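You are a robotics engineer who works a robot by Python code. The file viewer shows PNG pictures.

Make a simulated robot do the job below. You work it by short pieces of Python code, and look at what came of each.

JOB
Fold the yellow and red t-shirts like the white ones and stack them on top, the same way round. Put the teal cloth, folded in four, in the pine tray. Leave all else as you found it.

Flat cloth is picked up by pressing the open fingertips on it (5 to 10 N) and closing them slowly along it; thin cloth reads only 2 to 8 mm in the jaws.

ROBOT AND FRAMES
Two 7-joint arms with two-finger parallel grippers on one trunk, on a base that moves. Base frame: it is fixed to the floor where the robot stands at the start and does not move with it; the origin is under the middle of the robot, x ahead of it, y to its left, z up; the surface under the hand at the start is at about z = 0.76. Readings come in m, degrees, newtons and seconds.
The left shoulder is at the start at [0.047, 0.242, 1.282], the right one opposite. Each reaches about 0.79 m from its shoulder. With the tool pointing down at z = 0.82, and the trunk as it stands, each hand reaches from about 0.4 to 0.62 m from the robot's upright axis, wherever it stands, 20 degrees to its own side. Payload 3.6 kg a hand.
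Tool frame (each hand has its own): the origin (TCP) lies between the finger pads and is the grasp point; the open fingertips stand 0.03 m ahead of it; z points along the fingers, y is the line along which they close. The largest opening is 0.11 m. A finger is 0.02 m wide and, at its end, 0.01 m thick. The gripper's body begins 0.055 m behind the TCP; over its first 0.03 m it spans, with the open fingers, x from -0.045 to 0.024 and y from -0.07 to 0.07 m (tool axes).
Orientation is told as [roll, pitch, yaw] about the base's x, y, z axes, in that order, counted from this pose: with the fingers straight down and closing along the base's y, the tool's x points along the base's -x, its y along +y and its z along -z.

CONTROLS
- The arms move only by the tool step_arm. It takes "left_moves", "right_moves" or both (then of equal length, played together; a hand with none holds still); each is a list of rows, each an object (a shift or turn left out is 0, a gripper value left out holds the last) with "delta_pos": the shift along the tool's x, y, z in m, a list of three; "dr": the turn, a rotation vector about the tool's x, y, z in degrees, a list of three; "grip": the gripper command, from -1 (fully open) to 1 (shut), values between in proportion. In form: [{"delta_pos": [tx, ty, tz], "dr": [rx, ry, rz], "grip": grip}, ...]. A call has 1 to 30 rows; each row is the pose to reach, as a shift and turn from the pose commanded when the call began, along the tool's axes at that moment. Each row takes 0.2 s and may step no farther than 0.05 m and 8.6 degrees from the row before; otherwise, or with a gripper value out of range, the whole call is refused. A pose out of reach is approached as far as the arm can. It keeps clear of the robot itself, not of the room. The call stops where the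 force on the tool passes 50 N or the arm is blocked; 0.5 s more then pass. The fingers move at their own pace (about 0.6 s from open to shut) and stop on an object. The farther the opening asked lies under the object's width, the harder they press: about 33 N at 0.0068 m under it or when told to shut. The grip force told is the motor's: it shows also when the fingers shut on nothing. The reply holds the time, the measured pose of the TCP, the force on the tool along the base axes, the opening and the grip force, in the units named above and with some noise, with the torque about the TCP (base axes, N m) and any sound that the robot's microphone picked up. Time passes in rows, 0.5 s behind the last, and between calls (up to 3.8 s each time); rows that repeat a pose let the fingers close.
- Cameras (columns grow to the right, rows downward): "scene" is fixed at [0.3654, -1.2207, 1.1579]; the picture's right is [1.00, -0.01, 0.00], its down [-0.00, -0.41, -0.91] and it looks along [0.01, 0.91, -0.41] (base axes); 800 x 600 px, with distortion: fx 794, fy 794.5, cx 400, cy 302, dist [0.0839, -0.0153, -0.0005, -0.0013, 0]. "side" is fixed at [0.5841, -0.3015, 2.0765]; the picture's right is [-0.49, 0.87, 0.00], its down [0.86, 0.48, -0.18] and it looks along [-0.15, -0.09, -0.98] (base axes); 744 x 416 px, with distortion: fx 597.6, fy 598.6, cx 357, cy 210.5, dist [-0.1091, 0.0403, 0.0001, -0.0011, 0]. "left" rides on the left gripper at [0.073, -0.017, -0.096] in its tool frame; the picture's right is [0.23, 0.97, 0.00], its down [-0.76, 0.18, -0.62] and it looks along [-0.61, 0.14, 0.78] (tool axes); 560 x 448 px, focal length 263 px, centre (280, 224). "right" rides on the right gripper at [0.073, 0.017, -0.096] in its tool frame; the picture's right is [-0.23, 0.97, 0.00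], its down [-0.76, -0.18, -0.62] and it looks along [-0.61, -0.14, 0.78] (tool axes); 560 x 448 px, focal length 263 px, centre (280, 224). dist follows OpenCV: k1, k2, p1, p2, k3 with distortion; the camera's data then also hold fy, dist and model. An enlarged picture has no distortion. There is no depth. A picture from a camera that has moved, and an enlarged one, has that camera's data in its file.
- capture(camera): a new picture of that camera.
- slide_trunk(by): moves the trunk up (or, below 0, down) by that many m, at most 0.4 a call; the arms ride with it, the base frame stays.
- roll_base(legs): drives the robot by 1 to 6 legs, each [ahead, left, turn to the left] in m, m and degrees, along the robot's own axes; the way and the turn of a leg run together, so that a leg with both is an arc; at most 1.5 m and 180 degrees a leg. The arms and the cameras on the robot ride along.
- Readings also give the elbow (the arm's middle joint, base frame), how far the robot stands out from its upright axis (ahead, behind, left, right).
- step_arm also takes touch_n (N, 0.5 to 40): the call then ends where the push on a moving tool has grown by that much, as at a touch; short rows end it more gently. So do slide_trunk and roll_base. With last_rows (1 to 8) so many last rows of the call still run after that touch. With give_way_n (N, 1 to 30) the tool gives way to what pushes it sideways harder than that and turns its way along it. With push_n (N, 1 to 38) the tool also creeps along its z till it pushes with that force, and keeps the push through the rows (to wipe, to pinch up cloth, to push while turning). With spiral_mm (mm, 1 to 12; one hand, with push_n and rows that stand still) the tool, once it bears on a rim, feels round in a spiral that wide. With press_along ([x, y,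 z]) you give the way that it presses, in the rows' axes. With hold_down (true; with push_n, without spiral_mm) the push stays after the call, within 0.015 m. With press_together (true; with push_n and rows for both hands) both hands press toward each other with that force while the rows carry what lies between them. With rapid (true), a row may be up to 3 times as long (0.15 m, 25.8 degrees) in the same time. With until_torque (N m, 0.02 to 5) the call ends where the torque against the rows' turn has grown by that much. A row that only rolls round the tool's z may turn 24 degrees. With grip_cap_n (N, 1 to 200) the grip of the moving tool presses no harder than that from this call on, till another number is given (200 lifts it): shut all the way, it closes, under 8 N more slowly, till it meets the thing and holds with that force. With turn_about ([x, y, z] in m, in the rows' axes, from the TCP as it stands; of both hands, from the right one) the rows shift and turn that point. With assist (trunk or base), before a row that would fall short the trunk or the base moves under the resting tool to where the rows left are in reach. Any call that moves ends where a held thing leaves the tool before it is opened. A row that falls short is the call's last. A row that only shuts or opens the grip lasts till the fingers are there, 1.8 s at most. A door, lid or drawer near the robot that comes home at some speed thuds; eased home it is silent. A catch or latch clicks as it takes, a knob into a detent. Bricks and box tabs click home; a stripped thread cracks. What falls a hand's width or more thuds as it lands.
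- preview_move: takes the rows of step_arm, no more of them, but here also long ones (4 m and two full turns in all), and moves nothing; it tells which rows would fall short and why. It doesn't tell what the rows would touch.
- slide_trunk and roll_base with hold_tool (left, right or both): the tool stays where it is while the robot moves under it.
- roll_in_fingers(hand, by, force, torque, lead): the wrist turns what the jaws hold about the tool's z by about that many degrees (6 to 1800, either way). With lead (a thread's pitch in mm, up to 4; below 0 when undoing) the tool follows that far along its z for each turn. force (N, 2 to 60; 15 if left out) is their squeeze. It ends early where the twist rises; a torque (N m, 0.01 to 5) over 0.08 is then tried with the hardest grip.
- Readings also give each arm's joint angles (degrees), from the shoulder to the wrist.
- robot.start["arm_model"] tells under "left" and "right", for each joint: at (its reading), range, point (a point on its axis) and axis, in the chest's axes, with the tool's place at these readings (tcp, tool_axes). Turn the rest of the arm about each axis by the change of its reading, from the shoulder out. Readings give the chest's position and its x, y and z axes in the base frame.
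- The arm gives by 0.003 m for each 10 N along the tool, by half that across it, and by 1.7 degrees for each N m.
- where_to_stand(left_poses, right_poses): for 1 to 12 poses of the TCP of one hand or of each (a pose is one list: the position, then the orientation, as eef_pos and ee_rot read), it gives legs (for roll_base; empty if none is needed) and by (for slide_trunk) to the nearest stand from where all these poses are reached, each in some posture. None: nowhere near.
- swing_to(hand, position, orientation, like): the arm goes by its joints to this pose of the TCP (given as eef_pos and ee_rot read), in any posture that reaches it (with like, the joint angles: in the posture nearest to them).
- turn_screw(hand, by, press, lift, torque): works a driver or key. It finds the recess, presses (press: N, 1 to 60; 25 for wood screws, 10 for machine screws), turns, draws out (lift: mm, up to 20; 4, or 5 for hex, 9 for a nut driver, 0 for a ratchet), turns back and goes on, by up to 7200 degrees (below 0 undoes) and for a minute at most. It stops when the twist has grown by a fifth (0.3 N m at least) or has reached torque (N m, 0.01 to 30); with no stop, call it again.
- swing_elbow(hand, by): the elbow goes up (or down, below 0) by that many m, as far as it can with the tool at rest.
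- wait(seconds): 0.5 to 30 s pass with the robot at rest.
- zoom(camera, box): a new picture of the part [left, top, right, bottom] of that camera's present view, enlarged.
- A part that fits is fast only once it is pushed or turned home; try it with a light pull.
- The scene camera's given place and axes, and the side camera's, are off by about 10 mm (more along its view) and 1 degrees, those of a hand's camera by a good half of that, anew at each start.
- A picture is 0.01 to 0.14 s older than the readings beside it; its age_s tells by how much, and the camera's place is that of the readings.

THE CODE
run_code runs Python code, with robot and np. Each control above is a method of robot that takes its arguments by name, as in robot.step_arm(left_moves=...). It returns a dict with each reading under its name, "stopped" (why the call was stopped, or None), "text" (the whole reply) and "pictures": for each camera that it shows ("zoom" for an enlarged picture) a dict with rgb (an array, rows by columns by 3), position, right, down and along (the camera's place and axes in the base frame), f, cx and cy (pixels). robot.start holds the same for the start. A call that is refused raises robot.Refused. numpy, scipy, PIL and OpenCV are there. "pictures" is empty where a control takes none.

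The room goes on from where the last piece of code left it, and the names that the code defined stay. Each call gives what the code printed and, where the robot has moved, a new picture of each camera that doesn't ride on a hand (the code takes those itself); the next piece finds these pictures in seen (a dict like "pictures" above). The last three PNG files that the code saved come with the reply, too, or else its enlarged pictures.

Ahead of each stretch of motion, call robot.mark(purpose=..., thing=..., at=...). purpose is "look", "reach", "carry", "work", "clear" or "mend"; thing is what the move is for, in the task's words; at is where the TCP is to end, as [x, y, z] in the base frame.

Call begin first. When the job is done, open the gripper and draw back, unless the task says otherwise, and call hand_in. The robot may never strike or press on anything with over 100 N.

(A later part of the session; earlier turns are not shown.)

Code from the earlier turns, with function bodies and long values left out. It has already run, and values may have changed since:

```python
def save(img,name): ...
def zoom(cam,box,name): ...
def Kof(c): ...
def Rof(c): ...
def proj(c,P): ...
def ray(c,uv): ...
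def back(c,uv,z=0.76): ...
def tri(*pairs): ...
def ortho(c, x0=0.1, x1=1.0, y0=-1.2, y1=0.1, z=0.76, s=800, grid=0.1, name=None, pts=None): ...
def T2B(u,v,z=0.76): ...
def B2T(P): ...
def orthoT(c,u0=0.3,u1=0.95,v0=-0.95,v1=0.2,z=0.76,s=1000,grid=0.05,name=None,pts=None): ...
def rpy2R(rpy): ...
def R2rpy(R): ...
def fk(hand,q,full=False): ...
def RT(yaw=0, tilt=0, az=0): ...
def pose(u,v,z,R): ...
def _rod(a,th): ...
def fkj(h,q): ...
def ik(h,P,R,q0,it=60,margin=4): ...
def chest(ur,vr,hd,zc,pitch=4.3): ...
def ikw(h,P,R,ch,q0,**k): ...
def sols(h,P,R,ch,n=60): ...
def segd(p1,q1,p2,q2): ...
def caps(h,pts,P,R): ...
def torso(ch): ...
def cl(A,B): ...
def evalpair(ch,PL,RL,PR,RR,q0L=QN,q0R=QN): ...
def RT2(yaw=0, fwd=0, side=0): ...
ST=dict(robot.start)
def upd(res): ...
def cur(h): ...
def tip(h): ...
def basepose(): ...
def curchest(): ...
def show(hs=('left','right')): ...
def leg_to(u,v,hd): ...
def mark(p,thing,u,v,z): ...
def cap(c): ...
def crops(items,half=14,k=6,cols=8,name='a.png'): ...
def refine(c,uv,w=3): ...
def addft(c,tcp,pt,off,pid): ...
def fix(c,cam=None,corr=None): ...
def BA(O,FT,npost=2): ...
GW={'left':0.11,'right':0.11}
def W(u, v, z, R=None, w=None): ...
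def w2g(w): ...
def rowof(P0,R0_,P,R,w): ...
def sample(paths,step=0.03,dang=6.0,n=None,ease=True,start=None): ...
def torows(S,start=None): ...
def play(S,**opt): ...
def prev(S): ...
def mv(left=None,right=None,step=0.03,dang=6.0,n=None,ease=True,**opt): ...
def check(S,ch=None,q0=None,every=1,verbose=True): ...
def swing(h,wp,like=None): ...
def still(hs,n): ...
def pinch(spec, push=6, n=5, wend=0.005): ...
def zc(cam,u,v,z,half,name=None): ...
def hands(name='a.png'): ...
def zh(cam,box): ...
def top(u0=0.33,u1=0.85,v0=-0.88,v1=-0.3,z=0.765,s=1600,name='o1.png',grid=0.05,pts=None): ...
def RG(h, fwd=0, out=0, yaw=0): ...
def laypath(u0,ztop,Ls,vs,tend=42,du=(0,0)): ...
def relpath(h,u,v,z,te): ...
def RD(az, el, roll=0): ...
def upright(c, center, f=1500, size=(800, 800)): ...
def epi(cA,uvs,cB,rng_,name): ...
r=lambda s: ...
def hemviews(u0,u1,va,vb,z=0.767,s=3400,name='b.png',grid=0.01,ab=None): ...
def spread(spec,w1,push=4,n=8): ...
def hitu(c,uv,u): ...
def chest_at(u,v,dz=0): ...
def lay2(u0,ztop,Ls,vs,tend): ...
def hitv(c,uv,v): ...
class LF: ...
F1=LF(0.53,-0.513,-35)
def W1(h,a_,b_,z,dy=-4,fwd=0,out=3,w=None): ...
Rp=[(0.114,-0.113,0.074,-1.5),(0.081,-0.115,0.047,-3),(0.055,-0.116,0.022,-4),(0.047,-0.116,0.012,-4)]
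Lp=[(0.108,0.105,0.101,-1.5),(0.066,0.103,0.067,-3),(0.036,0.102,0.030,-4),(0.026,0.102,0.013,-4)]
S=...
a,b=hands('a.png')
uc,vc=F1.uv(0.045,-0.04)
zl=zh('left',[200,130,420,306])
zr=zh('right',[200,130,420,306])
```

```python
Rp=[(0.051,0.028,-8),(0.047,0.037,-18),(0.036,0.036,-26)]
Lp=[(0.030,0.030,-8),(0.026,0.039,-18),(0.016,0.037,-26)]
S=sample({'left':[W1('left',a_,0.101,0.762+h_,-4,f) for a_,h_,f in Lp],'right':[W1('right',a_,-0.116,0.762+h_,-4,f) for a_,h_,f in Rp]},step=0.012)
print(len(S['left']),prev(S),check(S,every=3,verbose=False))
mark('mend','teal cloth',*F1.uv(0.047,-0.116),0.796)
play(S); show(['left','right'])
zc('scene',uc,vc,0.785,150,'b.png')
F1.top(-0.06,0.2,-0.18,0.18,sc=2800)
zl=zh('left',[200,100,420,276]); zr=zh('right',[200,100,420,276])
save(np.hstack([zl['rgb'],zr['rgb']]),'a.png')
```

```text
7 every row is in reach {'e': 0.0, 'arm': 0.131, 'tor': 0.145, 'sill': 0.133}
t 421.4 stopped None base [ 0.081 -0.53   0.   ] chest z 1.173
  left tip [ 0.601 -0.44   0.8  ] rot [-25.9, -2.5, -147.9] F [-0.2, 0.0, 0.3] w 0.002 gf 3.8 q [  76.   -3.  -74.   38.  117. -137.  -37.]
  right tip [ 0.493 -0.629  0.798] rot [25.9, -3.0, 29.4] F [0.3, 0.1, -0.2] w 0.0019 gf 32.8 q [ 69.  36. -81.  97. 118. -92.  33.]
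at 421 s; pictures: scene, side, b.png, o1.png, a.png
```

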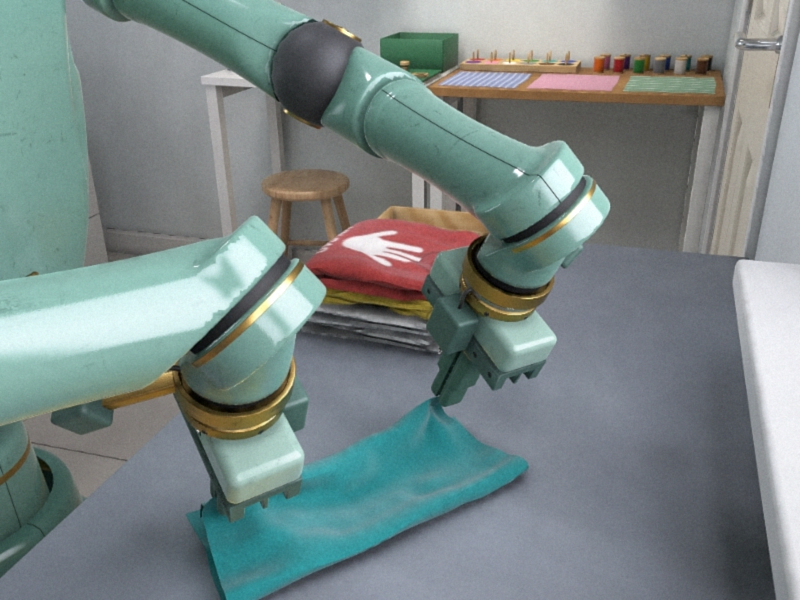

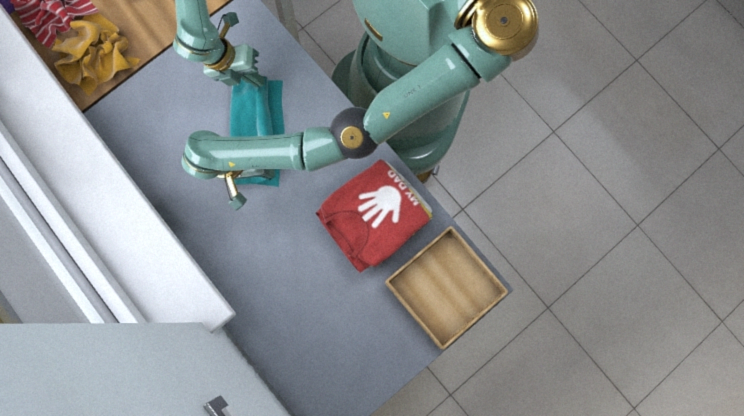

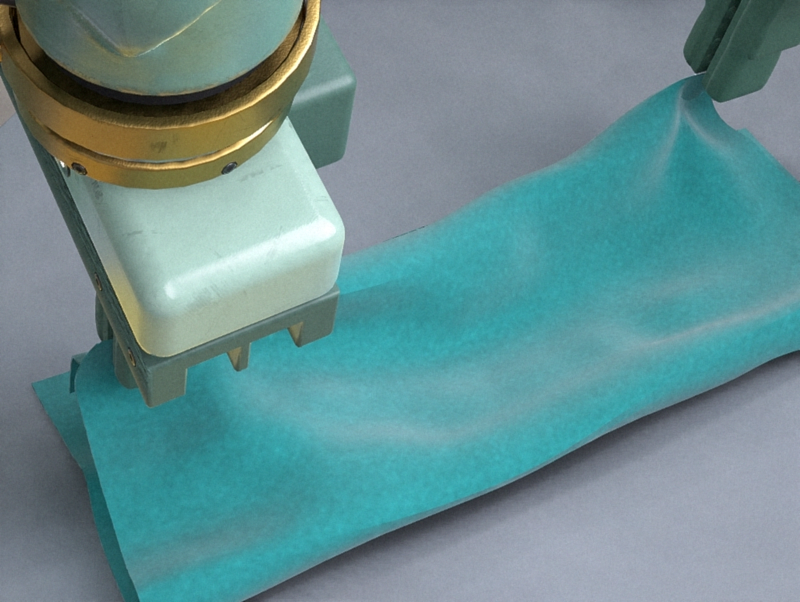

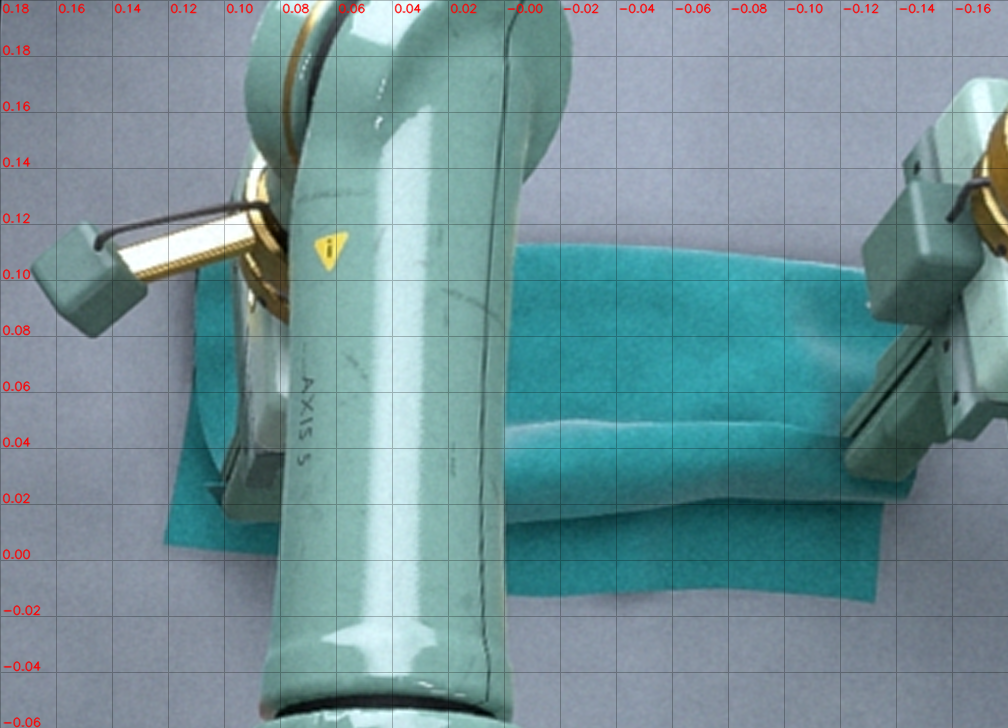

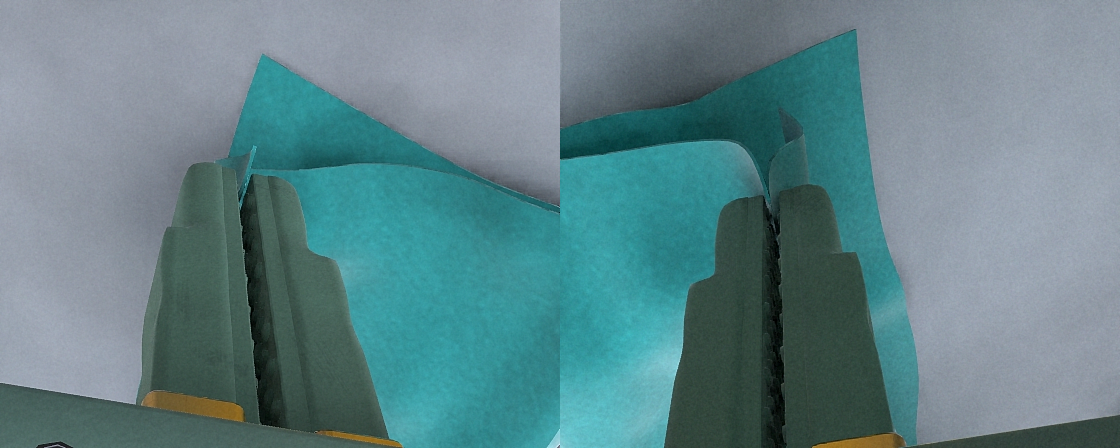

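```python
Rp=[(0.031,0.027,-30),(0.039,0.017,-27),(0.049,0.010,-16),(0.050,0.006,-3)]
S=sample({'left':[W1('left',a_-0.021,0.101,0.762+h_,-4,f) for a_,h_,f in Rp],'right':[W1('right',a_,-0.116,0.762+h_,-4,f) for a_,h_,f in Rp]},step=0.008,dang=5)
print(len(S['left']),prev(S))
play(S); show(['left','right'])
zc('scene',uc,vc,0.785,150,'b.png')
F1.top(-0.06,0.2,-0.18,0.18,sc=2800)
zl=zh('left',[200,100,420,276]); zr=zh('right',[200,100,420,276])
save(np.hstack([zl['rgb'],zr['rgb']]),'a.png')
```

```text
11 every row is in reach
t 423.9 stopped None base [ 0.081 -0.53   0.   ] chest z 1.1731
  left tip [ 0.612 -0.447  0.768] rot [-3.0, -3.4, -149.3] F [-0.2, -0.1, 1.0] w 0.0017 gf 32.9 q [  67.   14.  -71.   69.   97. -110.  -44.]
  right tip [ 0.504 -0.636  0.769] rot [3.0, -2.6, 30.2] F [0.0, 0.2, 2.7] w 0.002 gf 32.9 q [ 70.  33. -89. 105.  93. -95.  52.]
at 424 s; pictures: scene, side, b.png, o1.png, a.png
```

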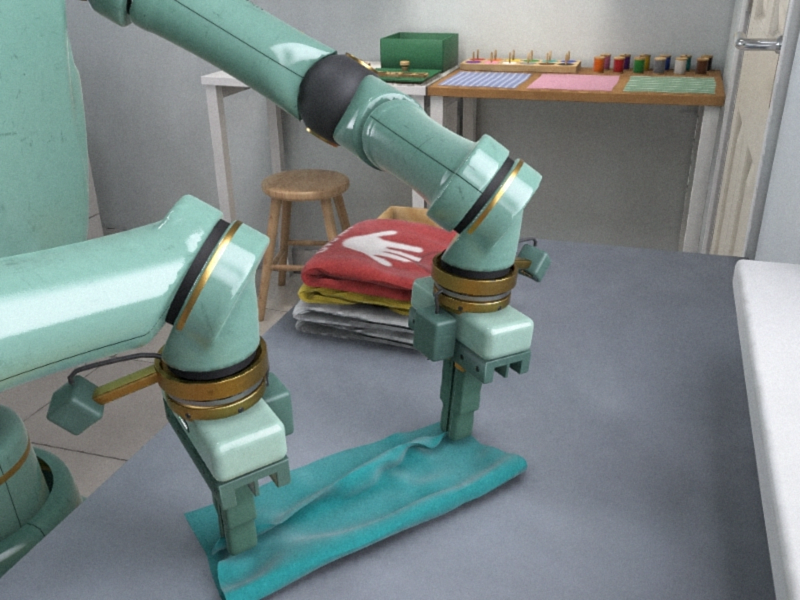

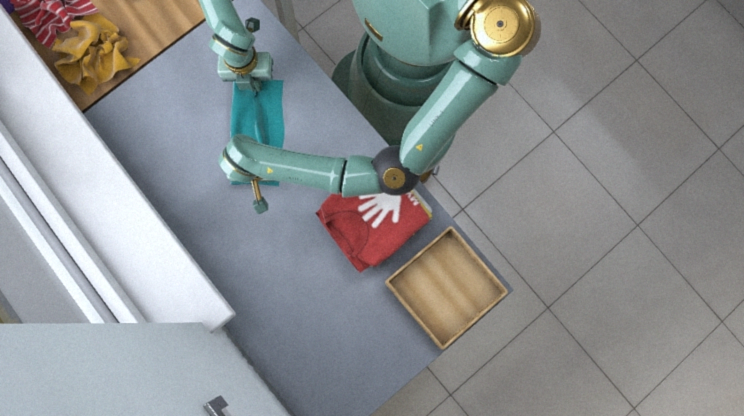

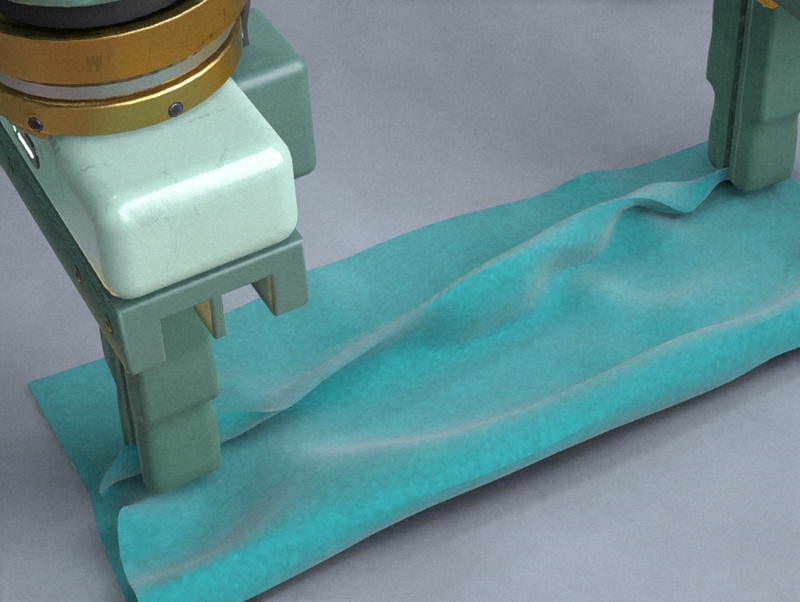

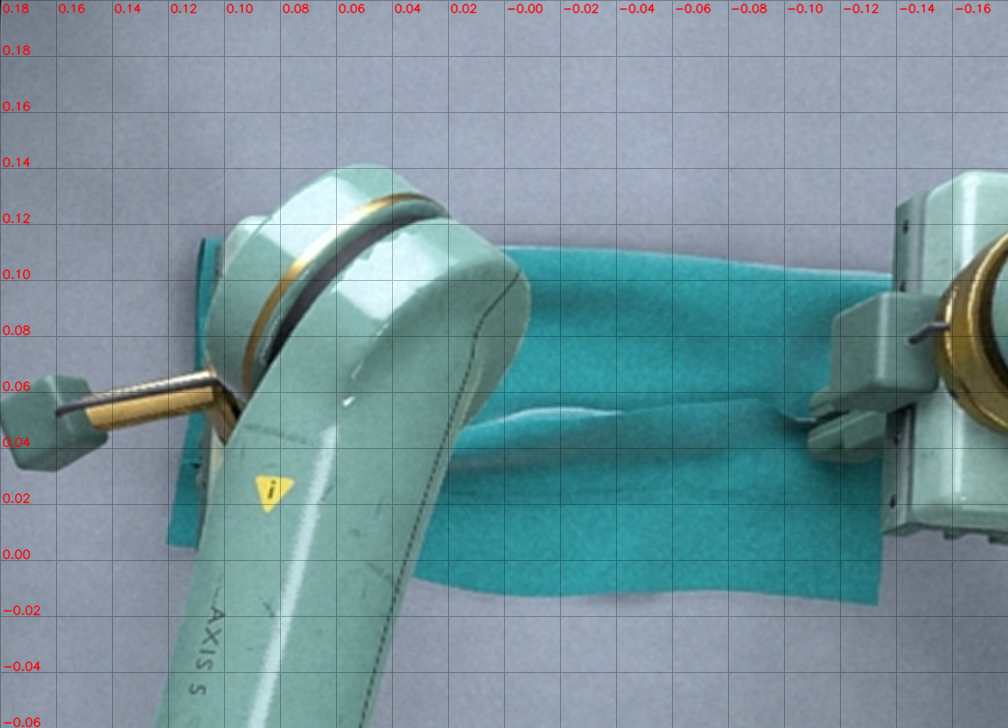

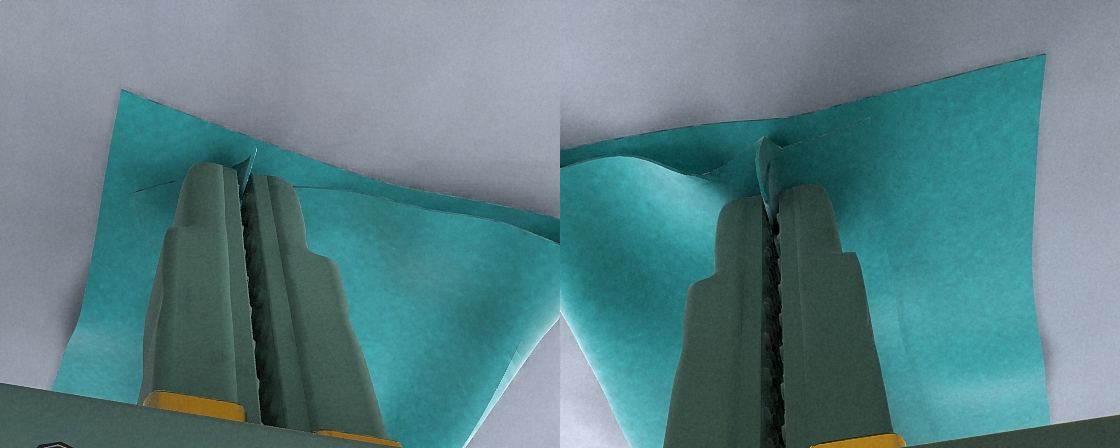

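```python
F2=LF(0.53,-0.513,-39)
kw={}
for h,w1 in (('left',0.024),('right',0.034)):
    t0=tip(h); P,R=cur(h); rows=[]
    for t in (0,0,0.3,0.55,0.8,1,1):
        w=0.002+(w1-0.002)*t
        Pn,Rn,_=W(t0[0]-F2.A[0]*(w-0.002)/2,t0[1]-F2.A[1]*(w-0.002)/2,t0[2]-0.001,RG(h,0 if rows else -1.5,3,-39))
        rows.append(rowof(P,R,Pn,Rn,max(w,0.008) if t>0 else None))
    kw[h+'_moves']=rows; GW[h]=w1
mark('work','teal cloth',*F1.uv(0.034,-0.116),0.796)
upd(robot.step_arm(**kw,push_n=3)); show(['left','right'])
zc('scene',uc,vc,0.785,150,'b.png')
F1.top(-0.06,0.2,-0.18,0.18,sc=2800)
zl=zh('left',[200,100,420,276]); zr=zh('right',[200,100,420,276])
save(np.hstack([zl['rgb'],zr['rgb']]),'a.png')
```

```text
t 425.9 stopped None base [ 0.081 -0.53   0.   ] chest z 1.173
  left tip [ 0.603 -0.44   0.764] rot [0.1, -2.8, -149.4] F [0.0, -0.3, 0.8] w 0.024 gf 0.2 q [  65.   18.  -70.   76.   94. -107.  -43.]
  right tip [ 0.492 -0.626  0.767] rot [-0.3, -3.2, 31.0] F [0.3, 0.1, 0.0] w 0.034 gf 0.0 q [ 70.  31. -91. 109.  89. -97.  58.]
at 426 s; pictures: scene, side, b.png, o1.png, a.png
```

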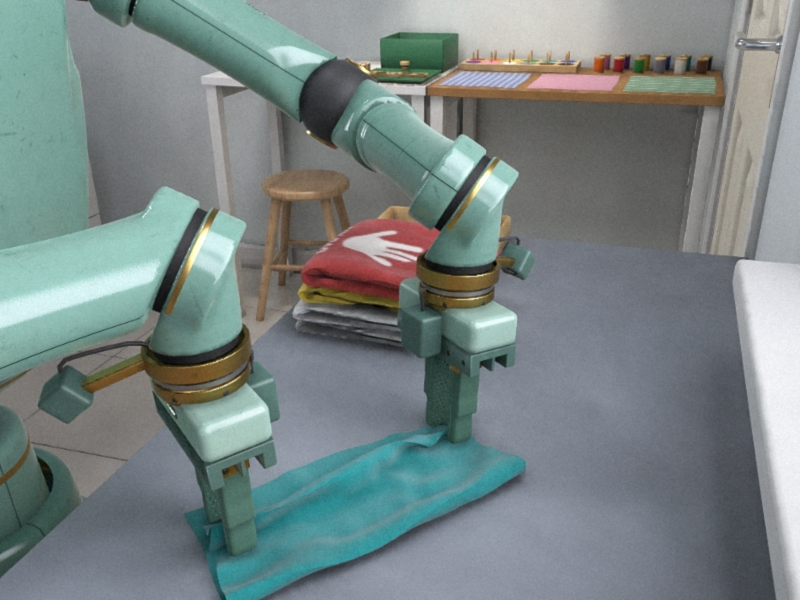

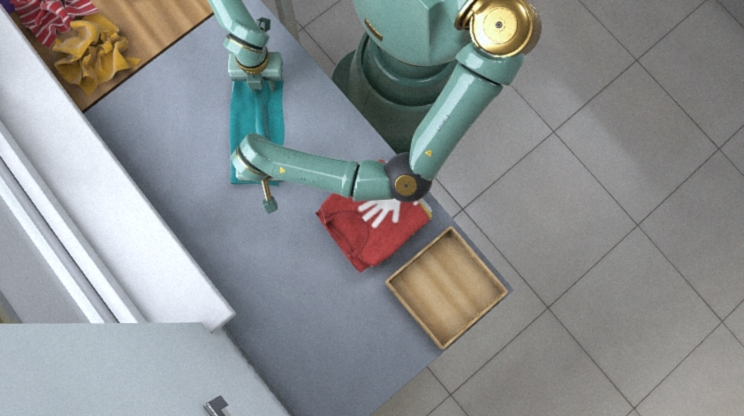

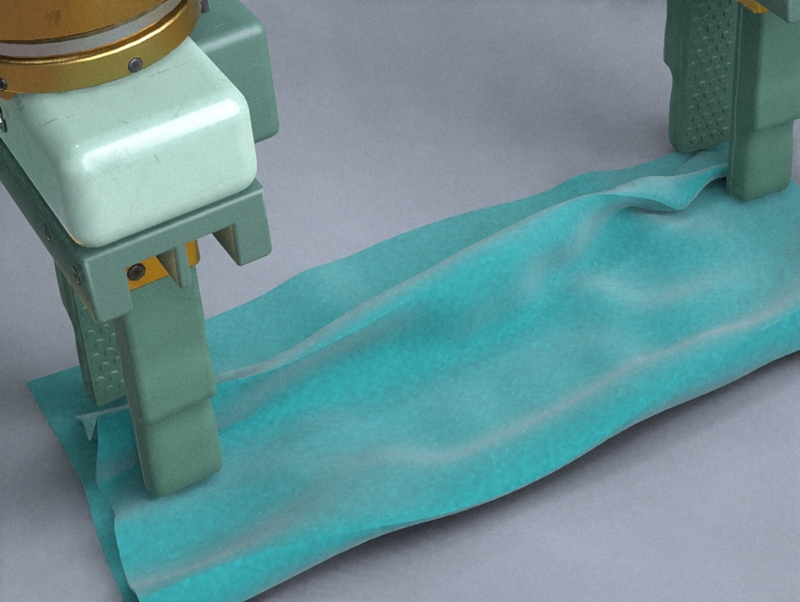

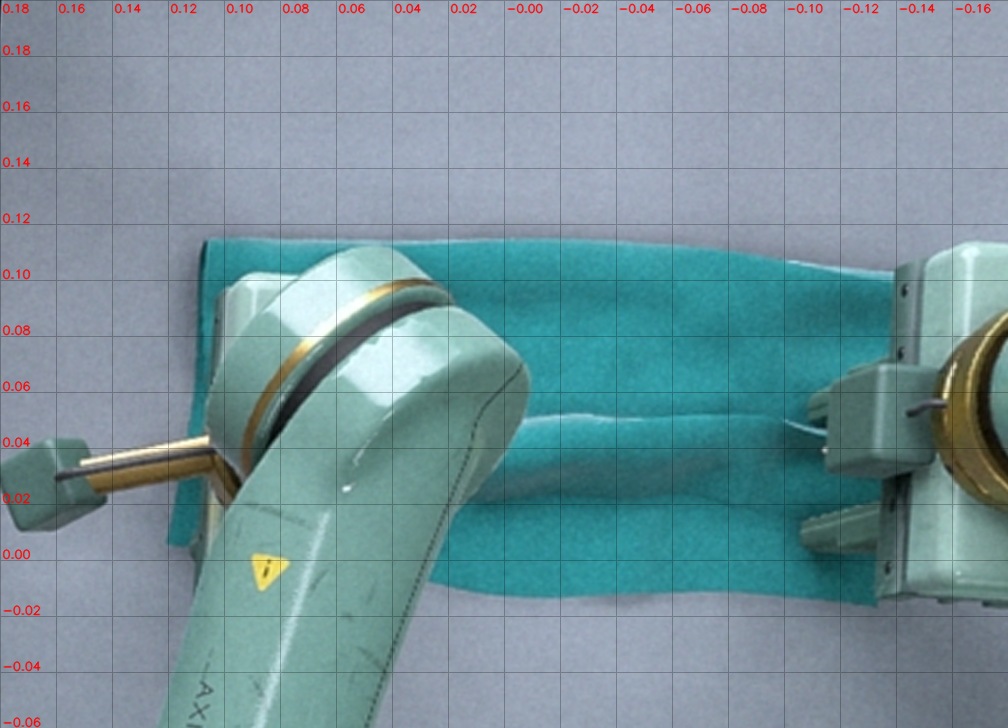

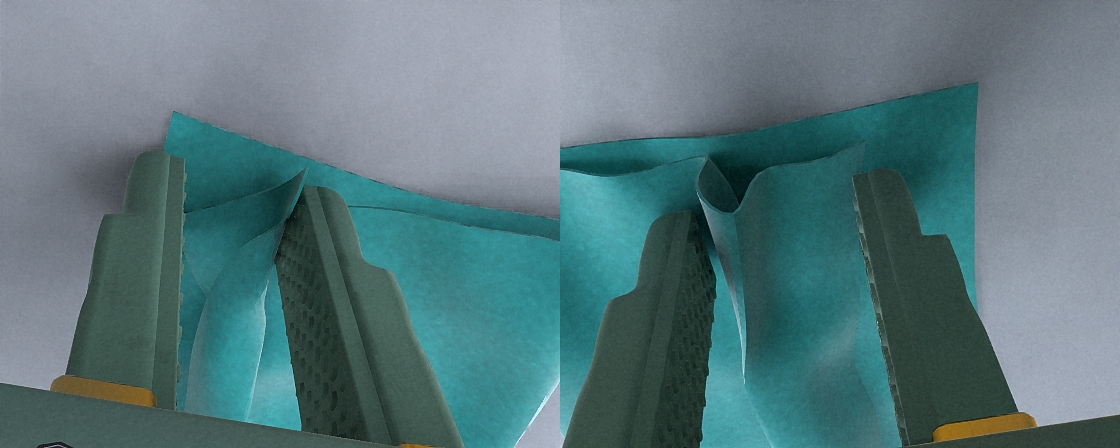

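```python
mark('mend','teal cloth',*F1.uv(0.028,-0.116),0.795)
wp={}
for h,w1 in (('left',0.013),('right',0.021)):
    t0=tip(h); d=(ST[h+'_width']-w1)/2; u1,v1=t0[:2]+F2.A*d
    wp[h]=[W(t0[0],t0[1],t0[2]+0.004,RG(h,0,3,-39)),W(u1,v1,t0[2]+0.004,RG(h,0,3,-39),w1),W(u1,v1,t0[2]-0.001,RG(h,0,3,-39))]
mv(**wp,n=5,ease=False)
upd(robot.step_arm(**still(['left','right'],5),push_n=6)); show(['left','right'])
zl=zh('left',[200,100,420,276]); zr=zh('right',[200,100,420,276])
save(np.hstack([zl['rgb'],zr['rgb']]),'a.png')
```

```text
t 428.6 stopped None base [ 0.081 -0.53   0.   ] chest z 1.1733
  left tip [ 0.608 -0.444  0.764] rot [0.2, -2.8, -149.5] F [-0.1, 1.3, 6.3] w 0.0149 gf 0.1 q [  65.   17.  -70.   74.   93. -106.  -44.]
  right tip [ 0.496 -0.631  0.764] rot [0.0, -3.1, 30.6] F [-0.4, -0.3, 6.8] w 0.024 gf 0.1 q [ 70.  32. -90. 108.  89. -96.  56.]
at 429 s; pictures: scene, side, a.png
```

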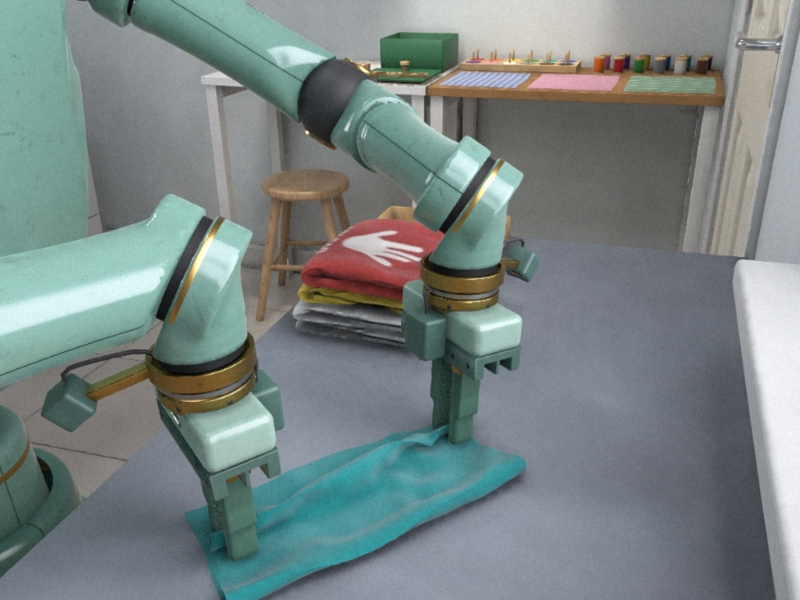

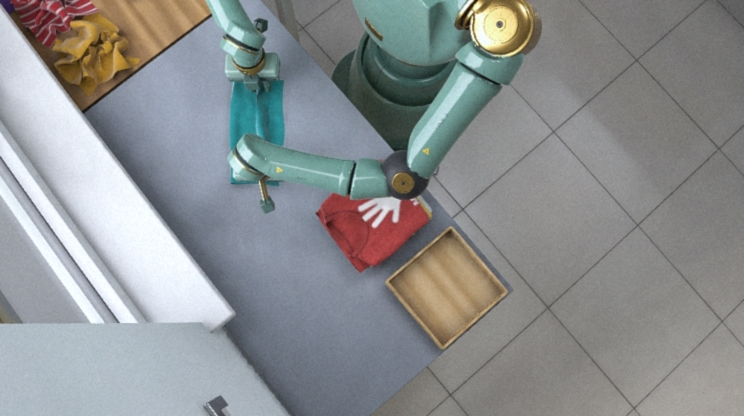

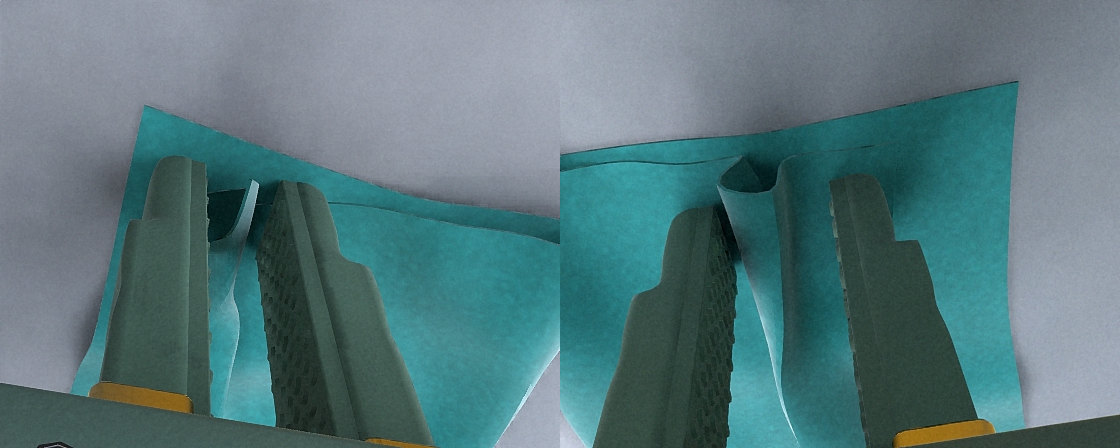

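```python
kw={}
for h,dn,df in (('left',0.008,0.016),('right',0.026,0.0)):
    P,R=cur(h); w0=ST[h+'_width']; rows=[]
    for t in (0.2,0.4,0.6,0.8,1,1):
        rows.append({'delta_pos':[float(x) for x in R.T@(F2.a3*(df-dn)/2*t)],'grip':w2g(w0+(dn+df)*t)})
    kw[h+'_moves']=rows; GW[h]=w0+dn+df
upd(robot.step_arm(**kw,push_n=6)); show(['left','right'])
zc('scene',uc,vc,0.785,150,'b.png')
F1.top(-0.06,0.2,-0.18,0.18,sc=2800)
zl=zh('left',[170,80,450,304]); zr=zh('right',[170,80,450,304])
save(np.hstack([zl['rgb'],zr['rgb']]),'a.png')
```

```text
t 430.6 stopped None base [ 0.081 -0.53   0.   ] chest z 1.1733
  left tip [ 0.61  -0.446  0.764] rot [0.0, -3.0, -149.3] F [-0.9, 1.0, 6.0] w 0.0389 gf 0.0 q [  65.   16.  -70.   73.   93. -106.  -44.]
  right tip [ 0.487 -0.623  0.764] rot [-0.1, -3.0, 30.7] F [1.0, -1.2, 6.2] w 0.0502 gf 1.1 q [ 70.  31. -91. 109.  89. -97.  59.]
at 431 s; pictures: scene, side, b.png, o1.png, a.png
```

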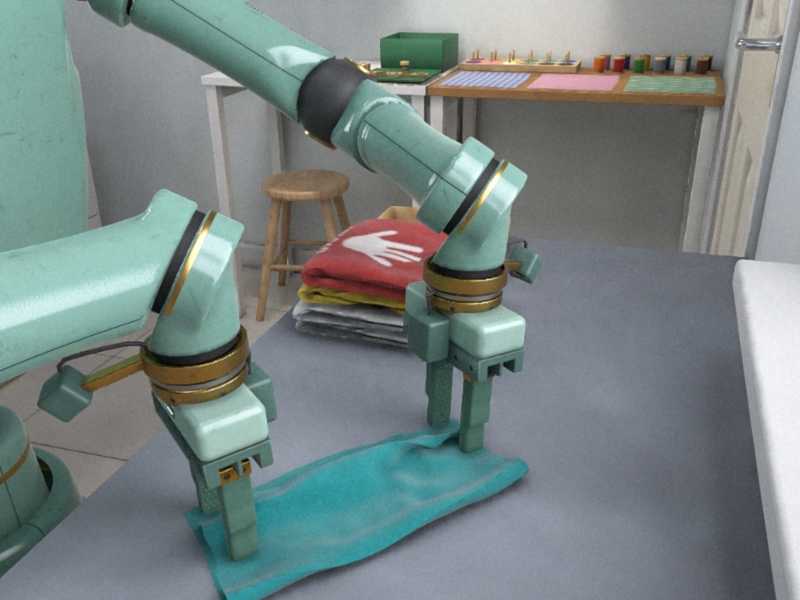

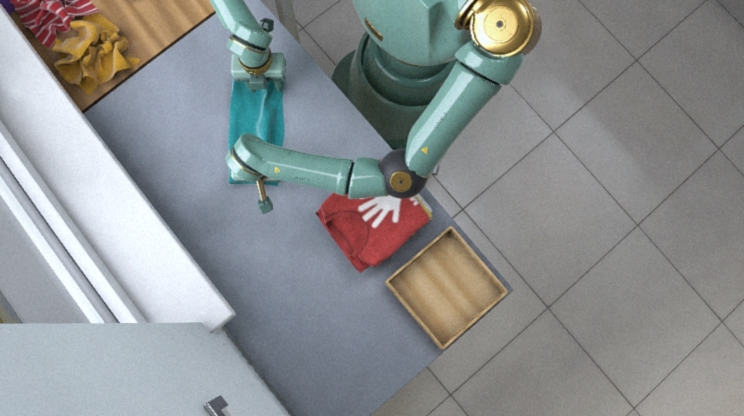

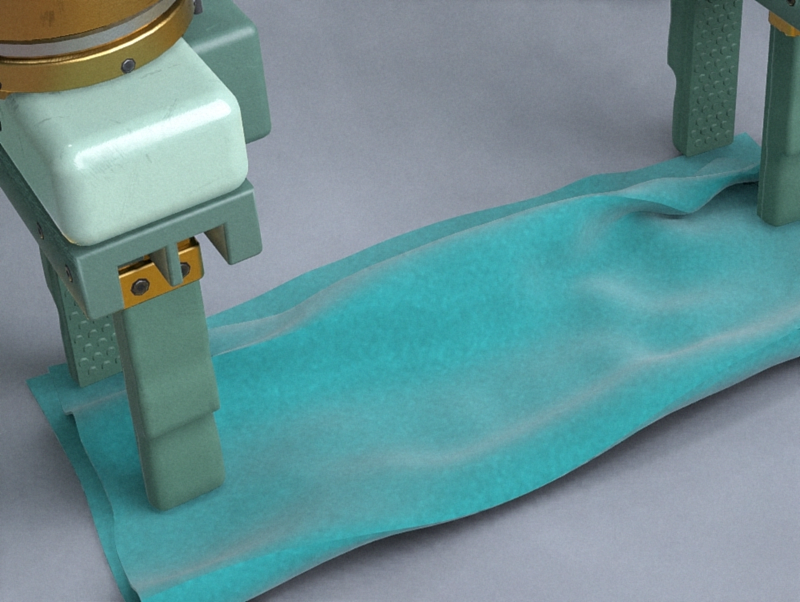

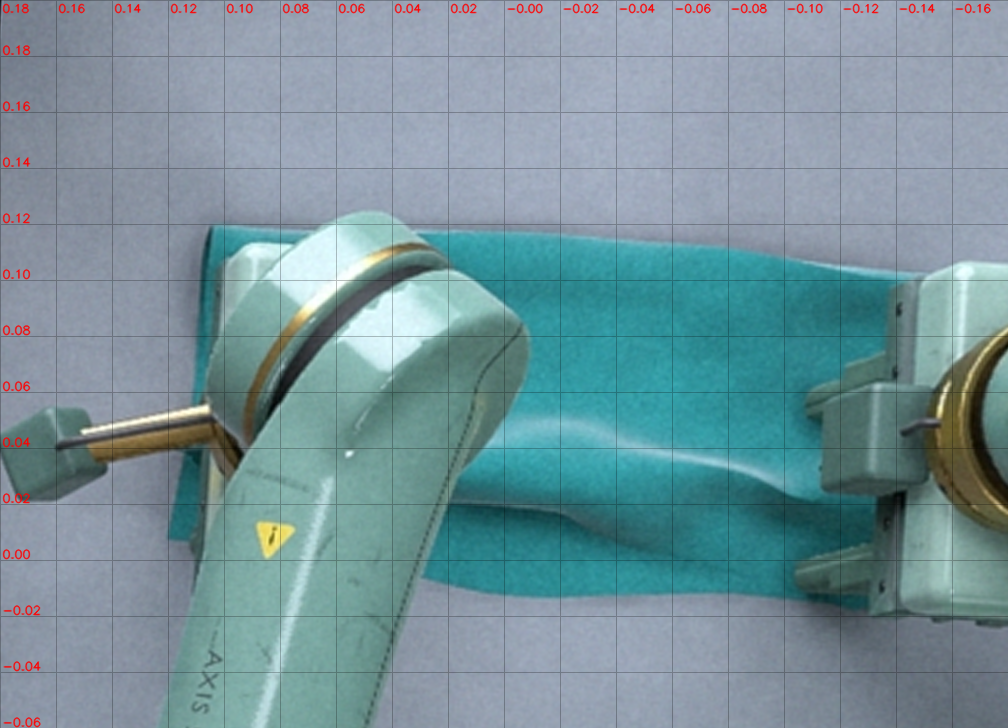

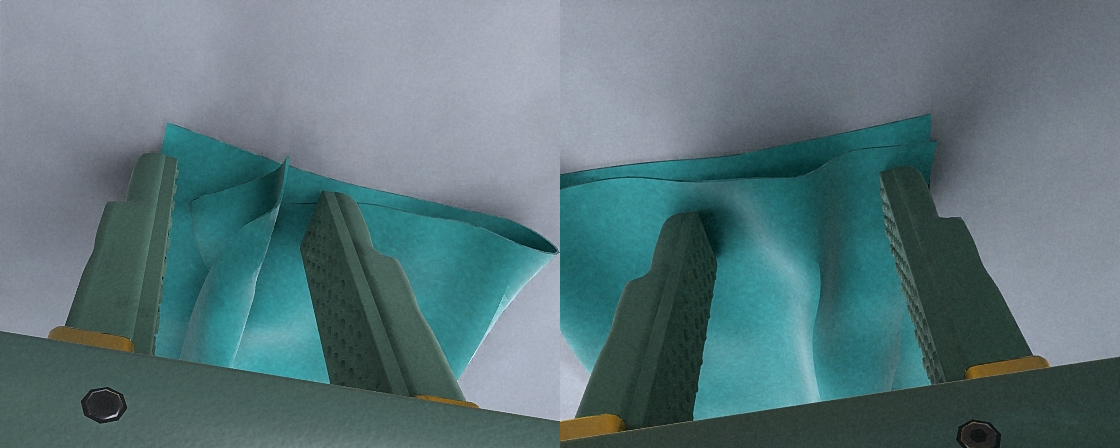

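```python
t0=tip('left'); print(F1.ab(t0))
a0,b0,_=F1.ab(t0)
w1=0.024; ac=a0+(ST['left_width']-w1)/2
mark('mend','teal cloth',*F1.uv(0.06,0.092),0.795)
mv(left=[W1('left',a0,b0-0.002,0.771,-4,0,2),W1('left',ac,0.094,0.771,-4,0,0,w1),W1('left',ac,0.094,0.766,-4,0,0)],n=6,ease=False)
upd(robot.step_arm(**still(['left'],5),push_n=6)); show(['left','right'])
zl=zh('left',[200,100,420,276]); save(zl['rgb'],'a.png')
zc('scene',*F1.uv(0.03,0.09),0.775,60,'b.png')
```

```text
[0.028 0.101 0.764]
t 433.1 stopped None base [ 0.081 -0.53   0.   ] chest z 1.1733
  left tip [ 0.613 -0.456  0.764] rot [-0.1, -0.2, -149.3] F [-0.7, 0.1, 5.8] w 0.0242 gf 0.3 q [  66.   14.  -72.   72.   91. -107.  -42.]
  right tip [ 0.487 -0.623  0.764] rot [-0.1, -3.0, 30.7] F [0.8, -1.2, 6.3] w 0.0502 gf 0.5 q [ 70.  31. -91. 109.  89. -97.  59.]
at 433 s; pictures: scene, side, a.png, b.png
```

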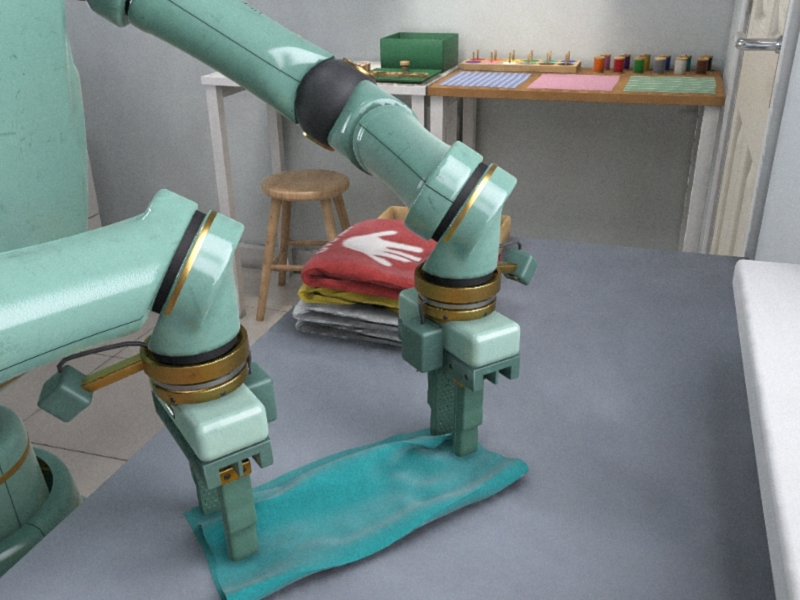

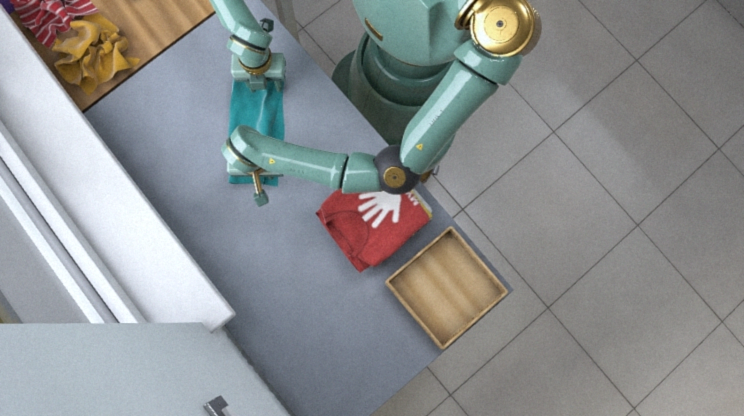

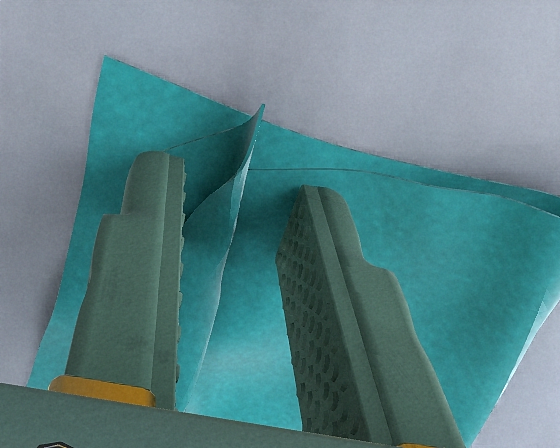

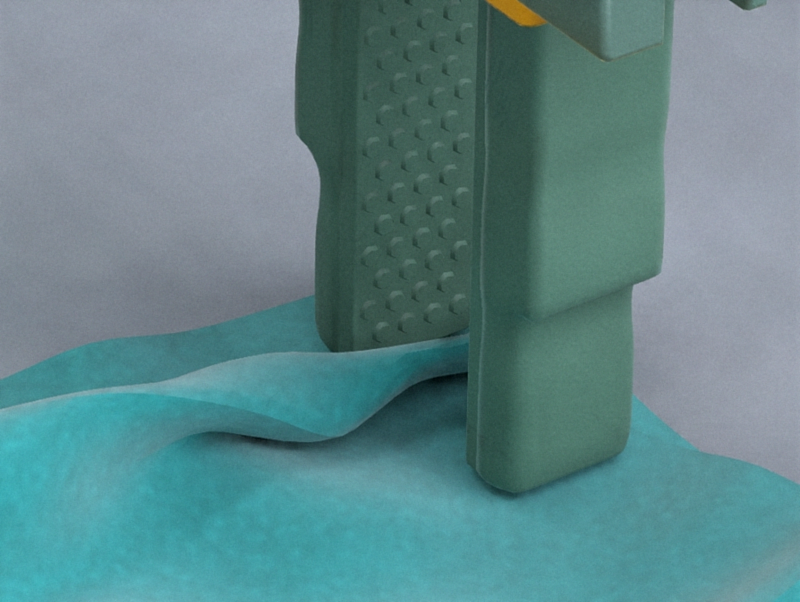

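```python
kw={}
for h,dn,df,db,out in (('left',0.012,0.062,0.010,0),('right',0.0,0.05,-0.003,3)):
    P,R=cur(h); w0=ST[h+'_width']; t0=tip(h); rows=[]
    ts=[0.08,0.18,0.3,0.42,0.55,0.7,0.85,1,1]
    for t in ts:
        tn=min(1,t/0.35); w=w0+dn*tn+df*t; f=1.5*max(0,(t-0.3)/0.7)
        uv=t0[:2]+F2.A*(df*t-dn*tn)/2+F2.B*db*tn
        Pn,Rn,_=W(uv[0],uv[1],t0[2]+(w/2+0.01)*np.sin(np.radians(f)),RG(h,f,out,-39))
        rows.append(rowof(P,R,Pn,Rn,w))
    kw[h+'_moves']=rows; GW[h]=w0+dn+df
upd(robot.step_arm(**kw,push_n=6)); show(['left','right'])
zc('scene',uc,vc,0.785,190,'b.png')
F1.top(-0.06,0.2,-0.18,0.18,sc=2800)
a,b=hands('a.png')
```

```text
t 435.2 stopped None base [ 0.081 -0.53   0.   ] chest z 1.1733
  left tip [ 0.638 -0.465  0.765] rot [1.0, 0.2, -149.1] F [-1.6, 0.4, 6.0] w 0.0981 gf 0.2 q [  68.   10.  -71.   64.   89. -104.  -47.]
  right tip [ 0.504 -0.64   0.764] rot [-1.2, -3.2, 30.7] F [0.4, 1.8, 4.4] w 0.1 gf 0.1 q [ 70.  33. -90. 107.  88. -96.  55.]
at 435 s; pictures: scene, side, b.png, o1.png, a.png
```

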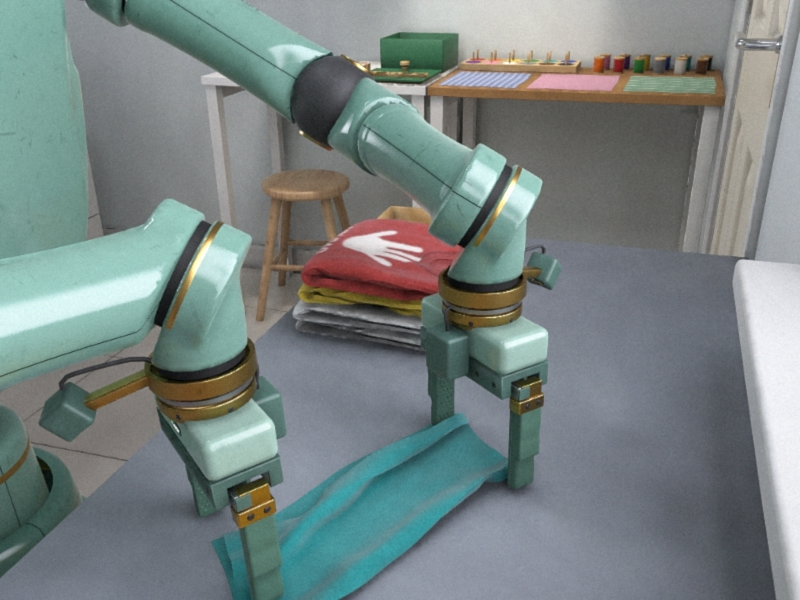

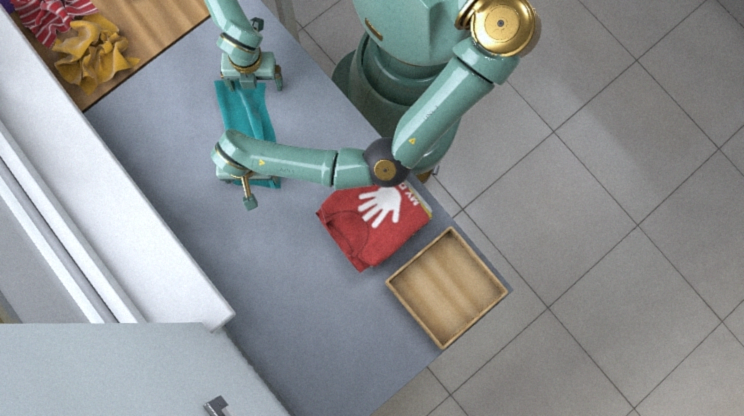

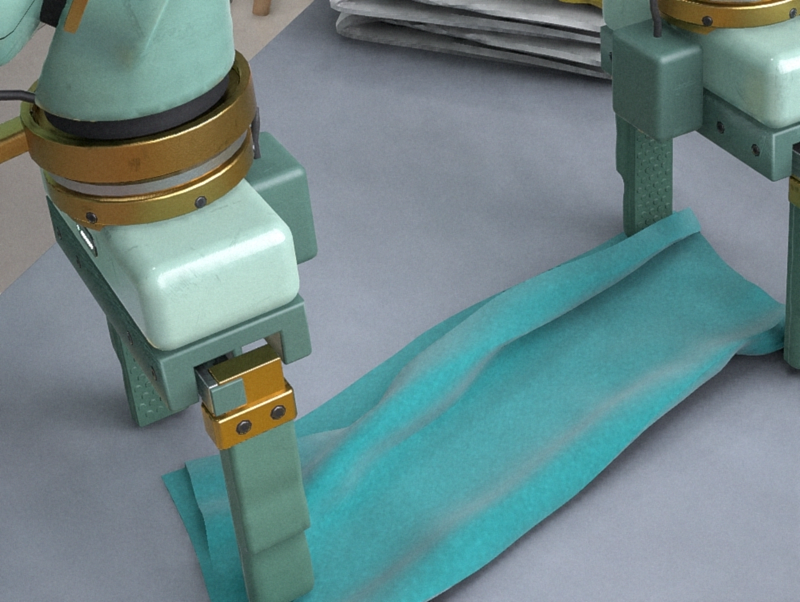

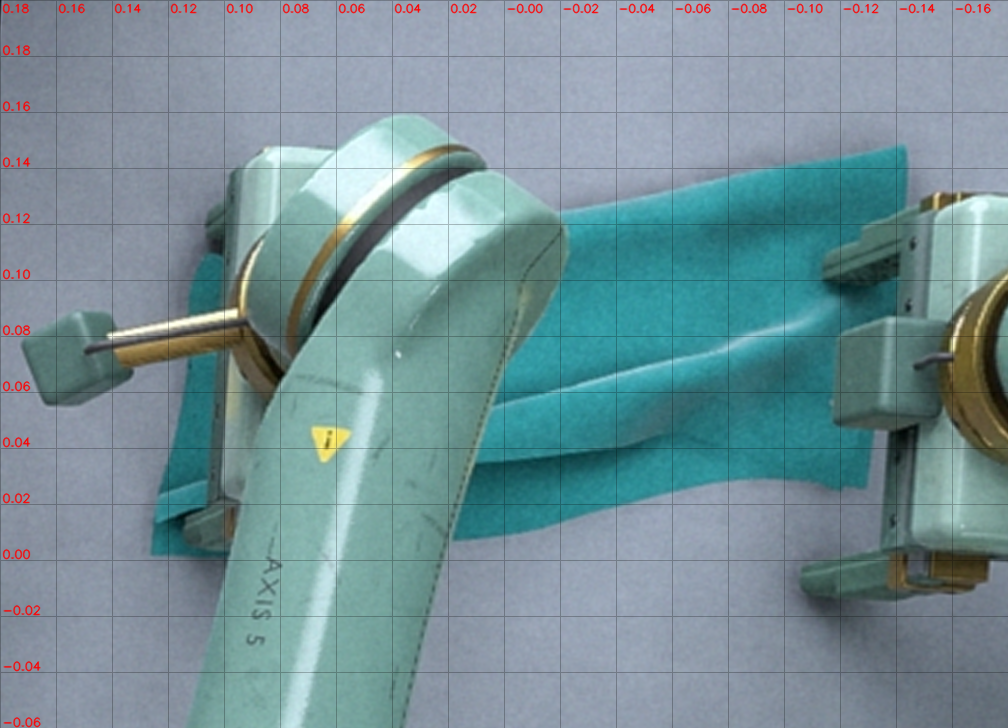

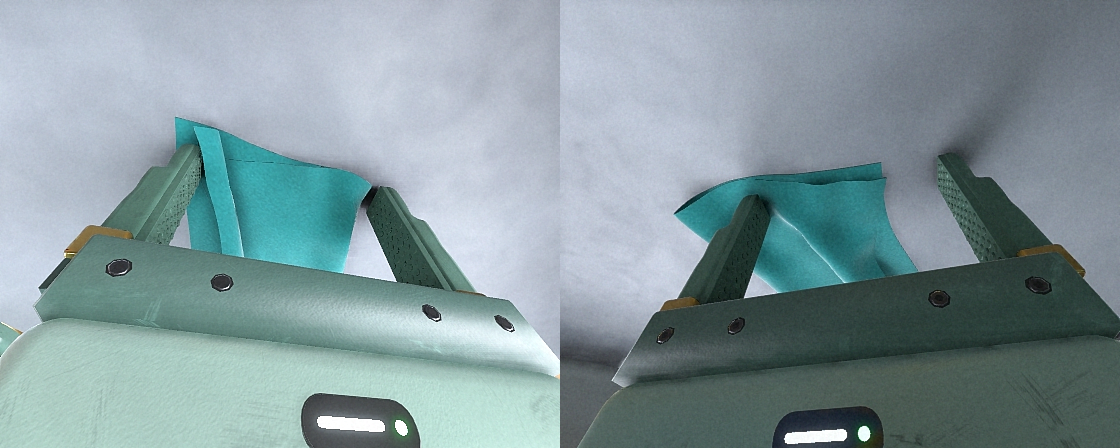

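```python
zl=zh('left',[150,100,400,300]); zr=zh('right',[100,120,400,360])
save(np.hstack([zl['rgb'],zr['rgb']]),'a.png')
zS=zc('scene',*F1.uv(0.04,0.05),0.775,90,'b.png')
zT=zc('side',*F1.uv(0.07,-0.0),0.77,95,'o1.png')
```

```text
at 435 s; pictures: a.png, b.png, o1.png
```

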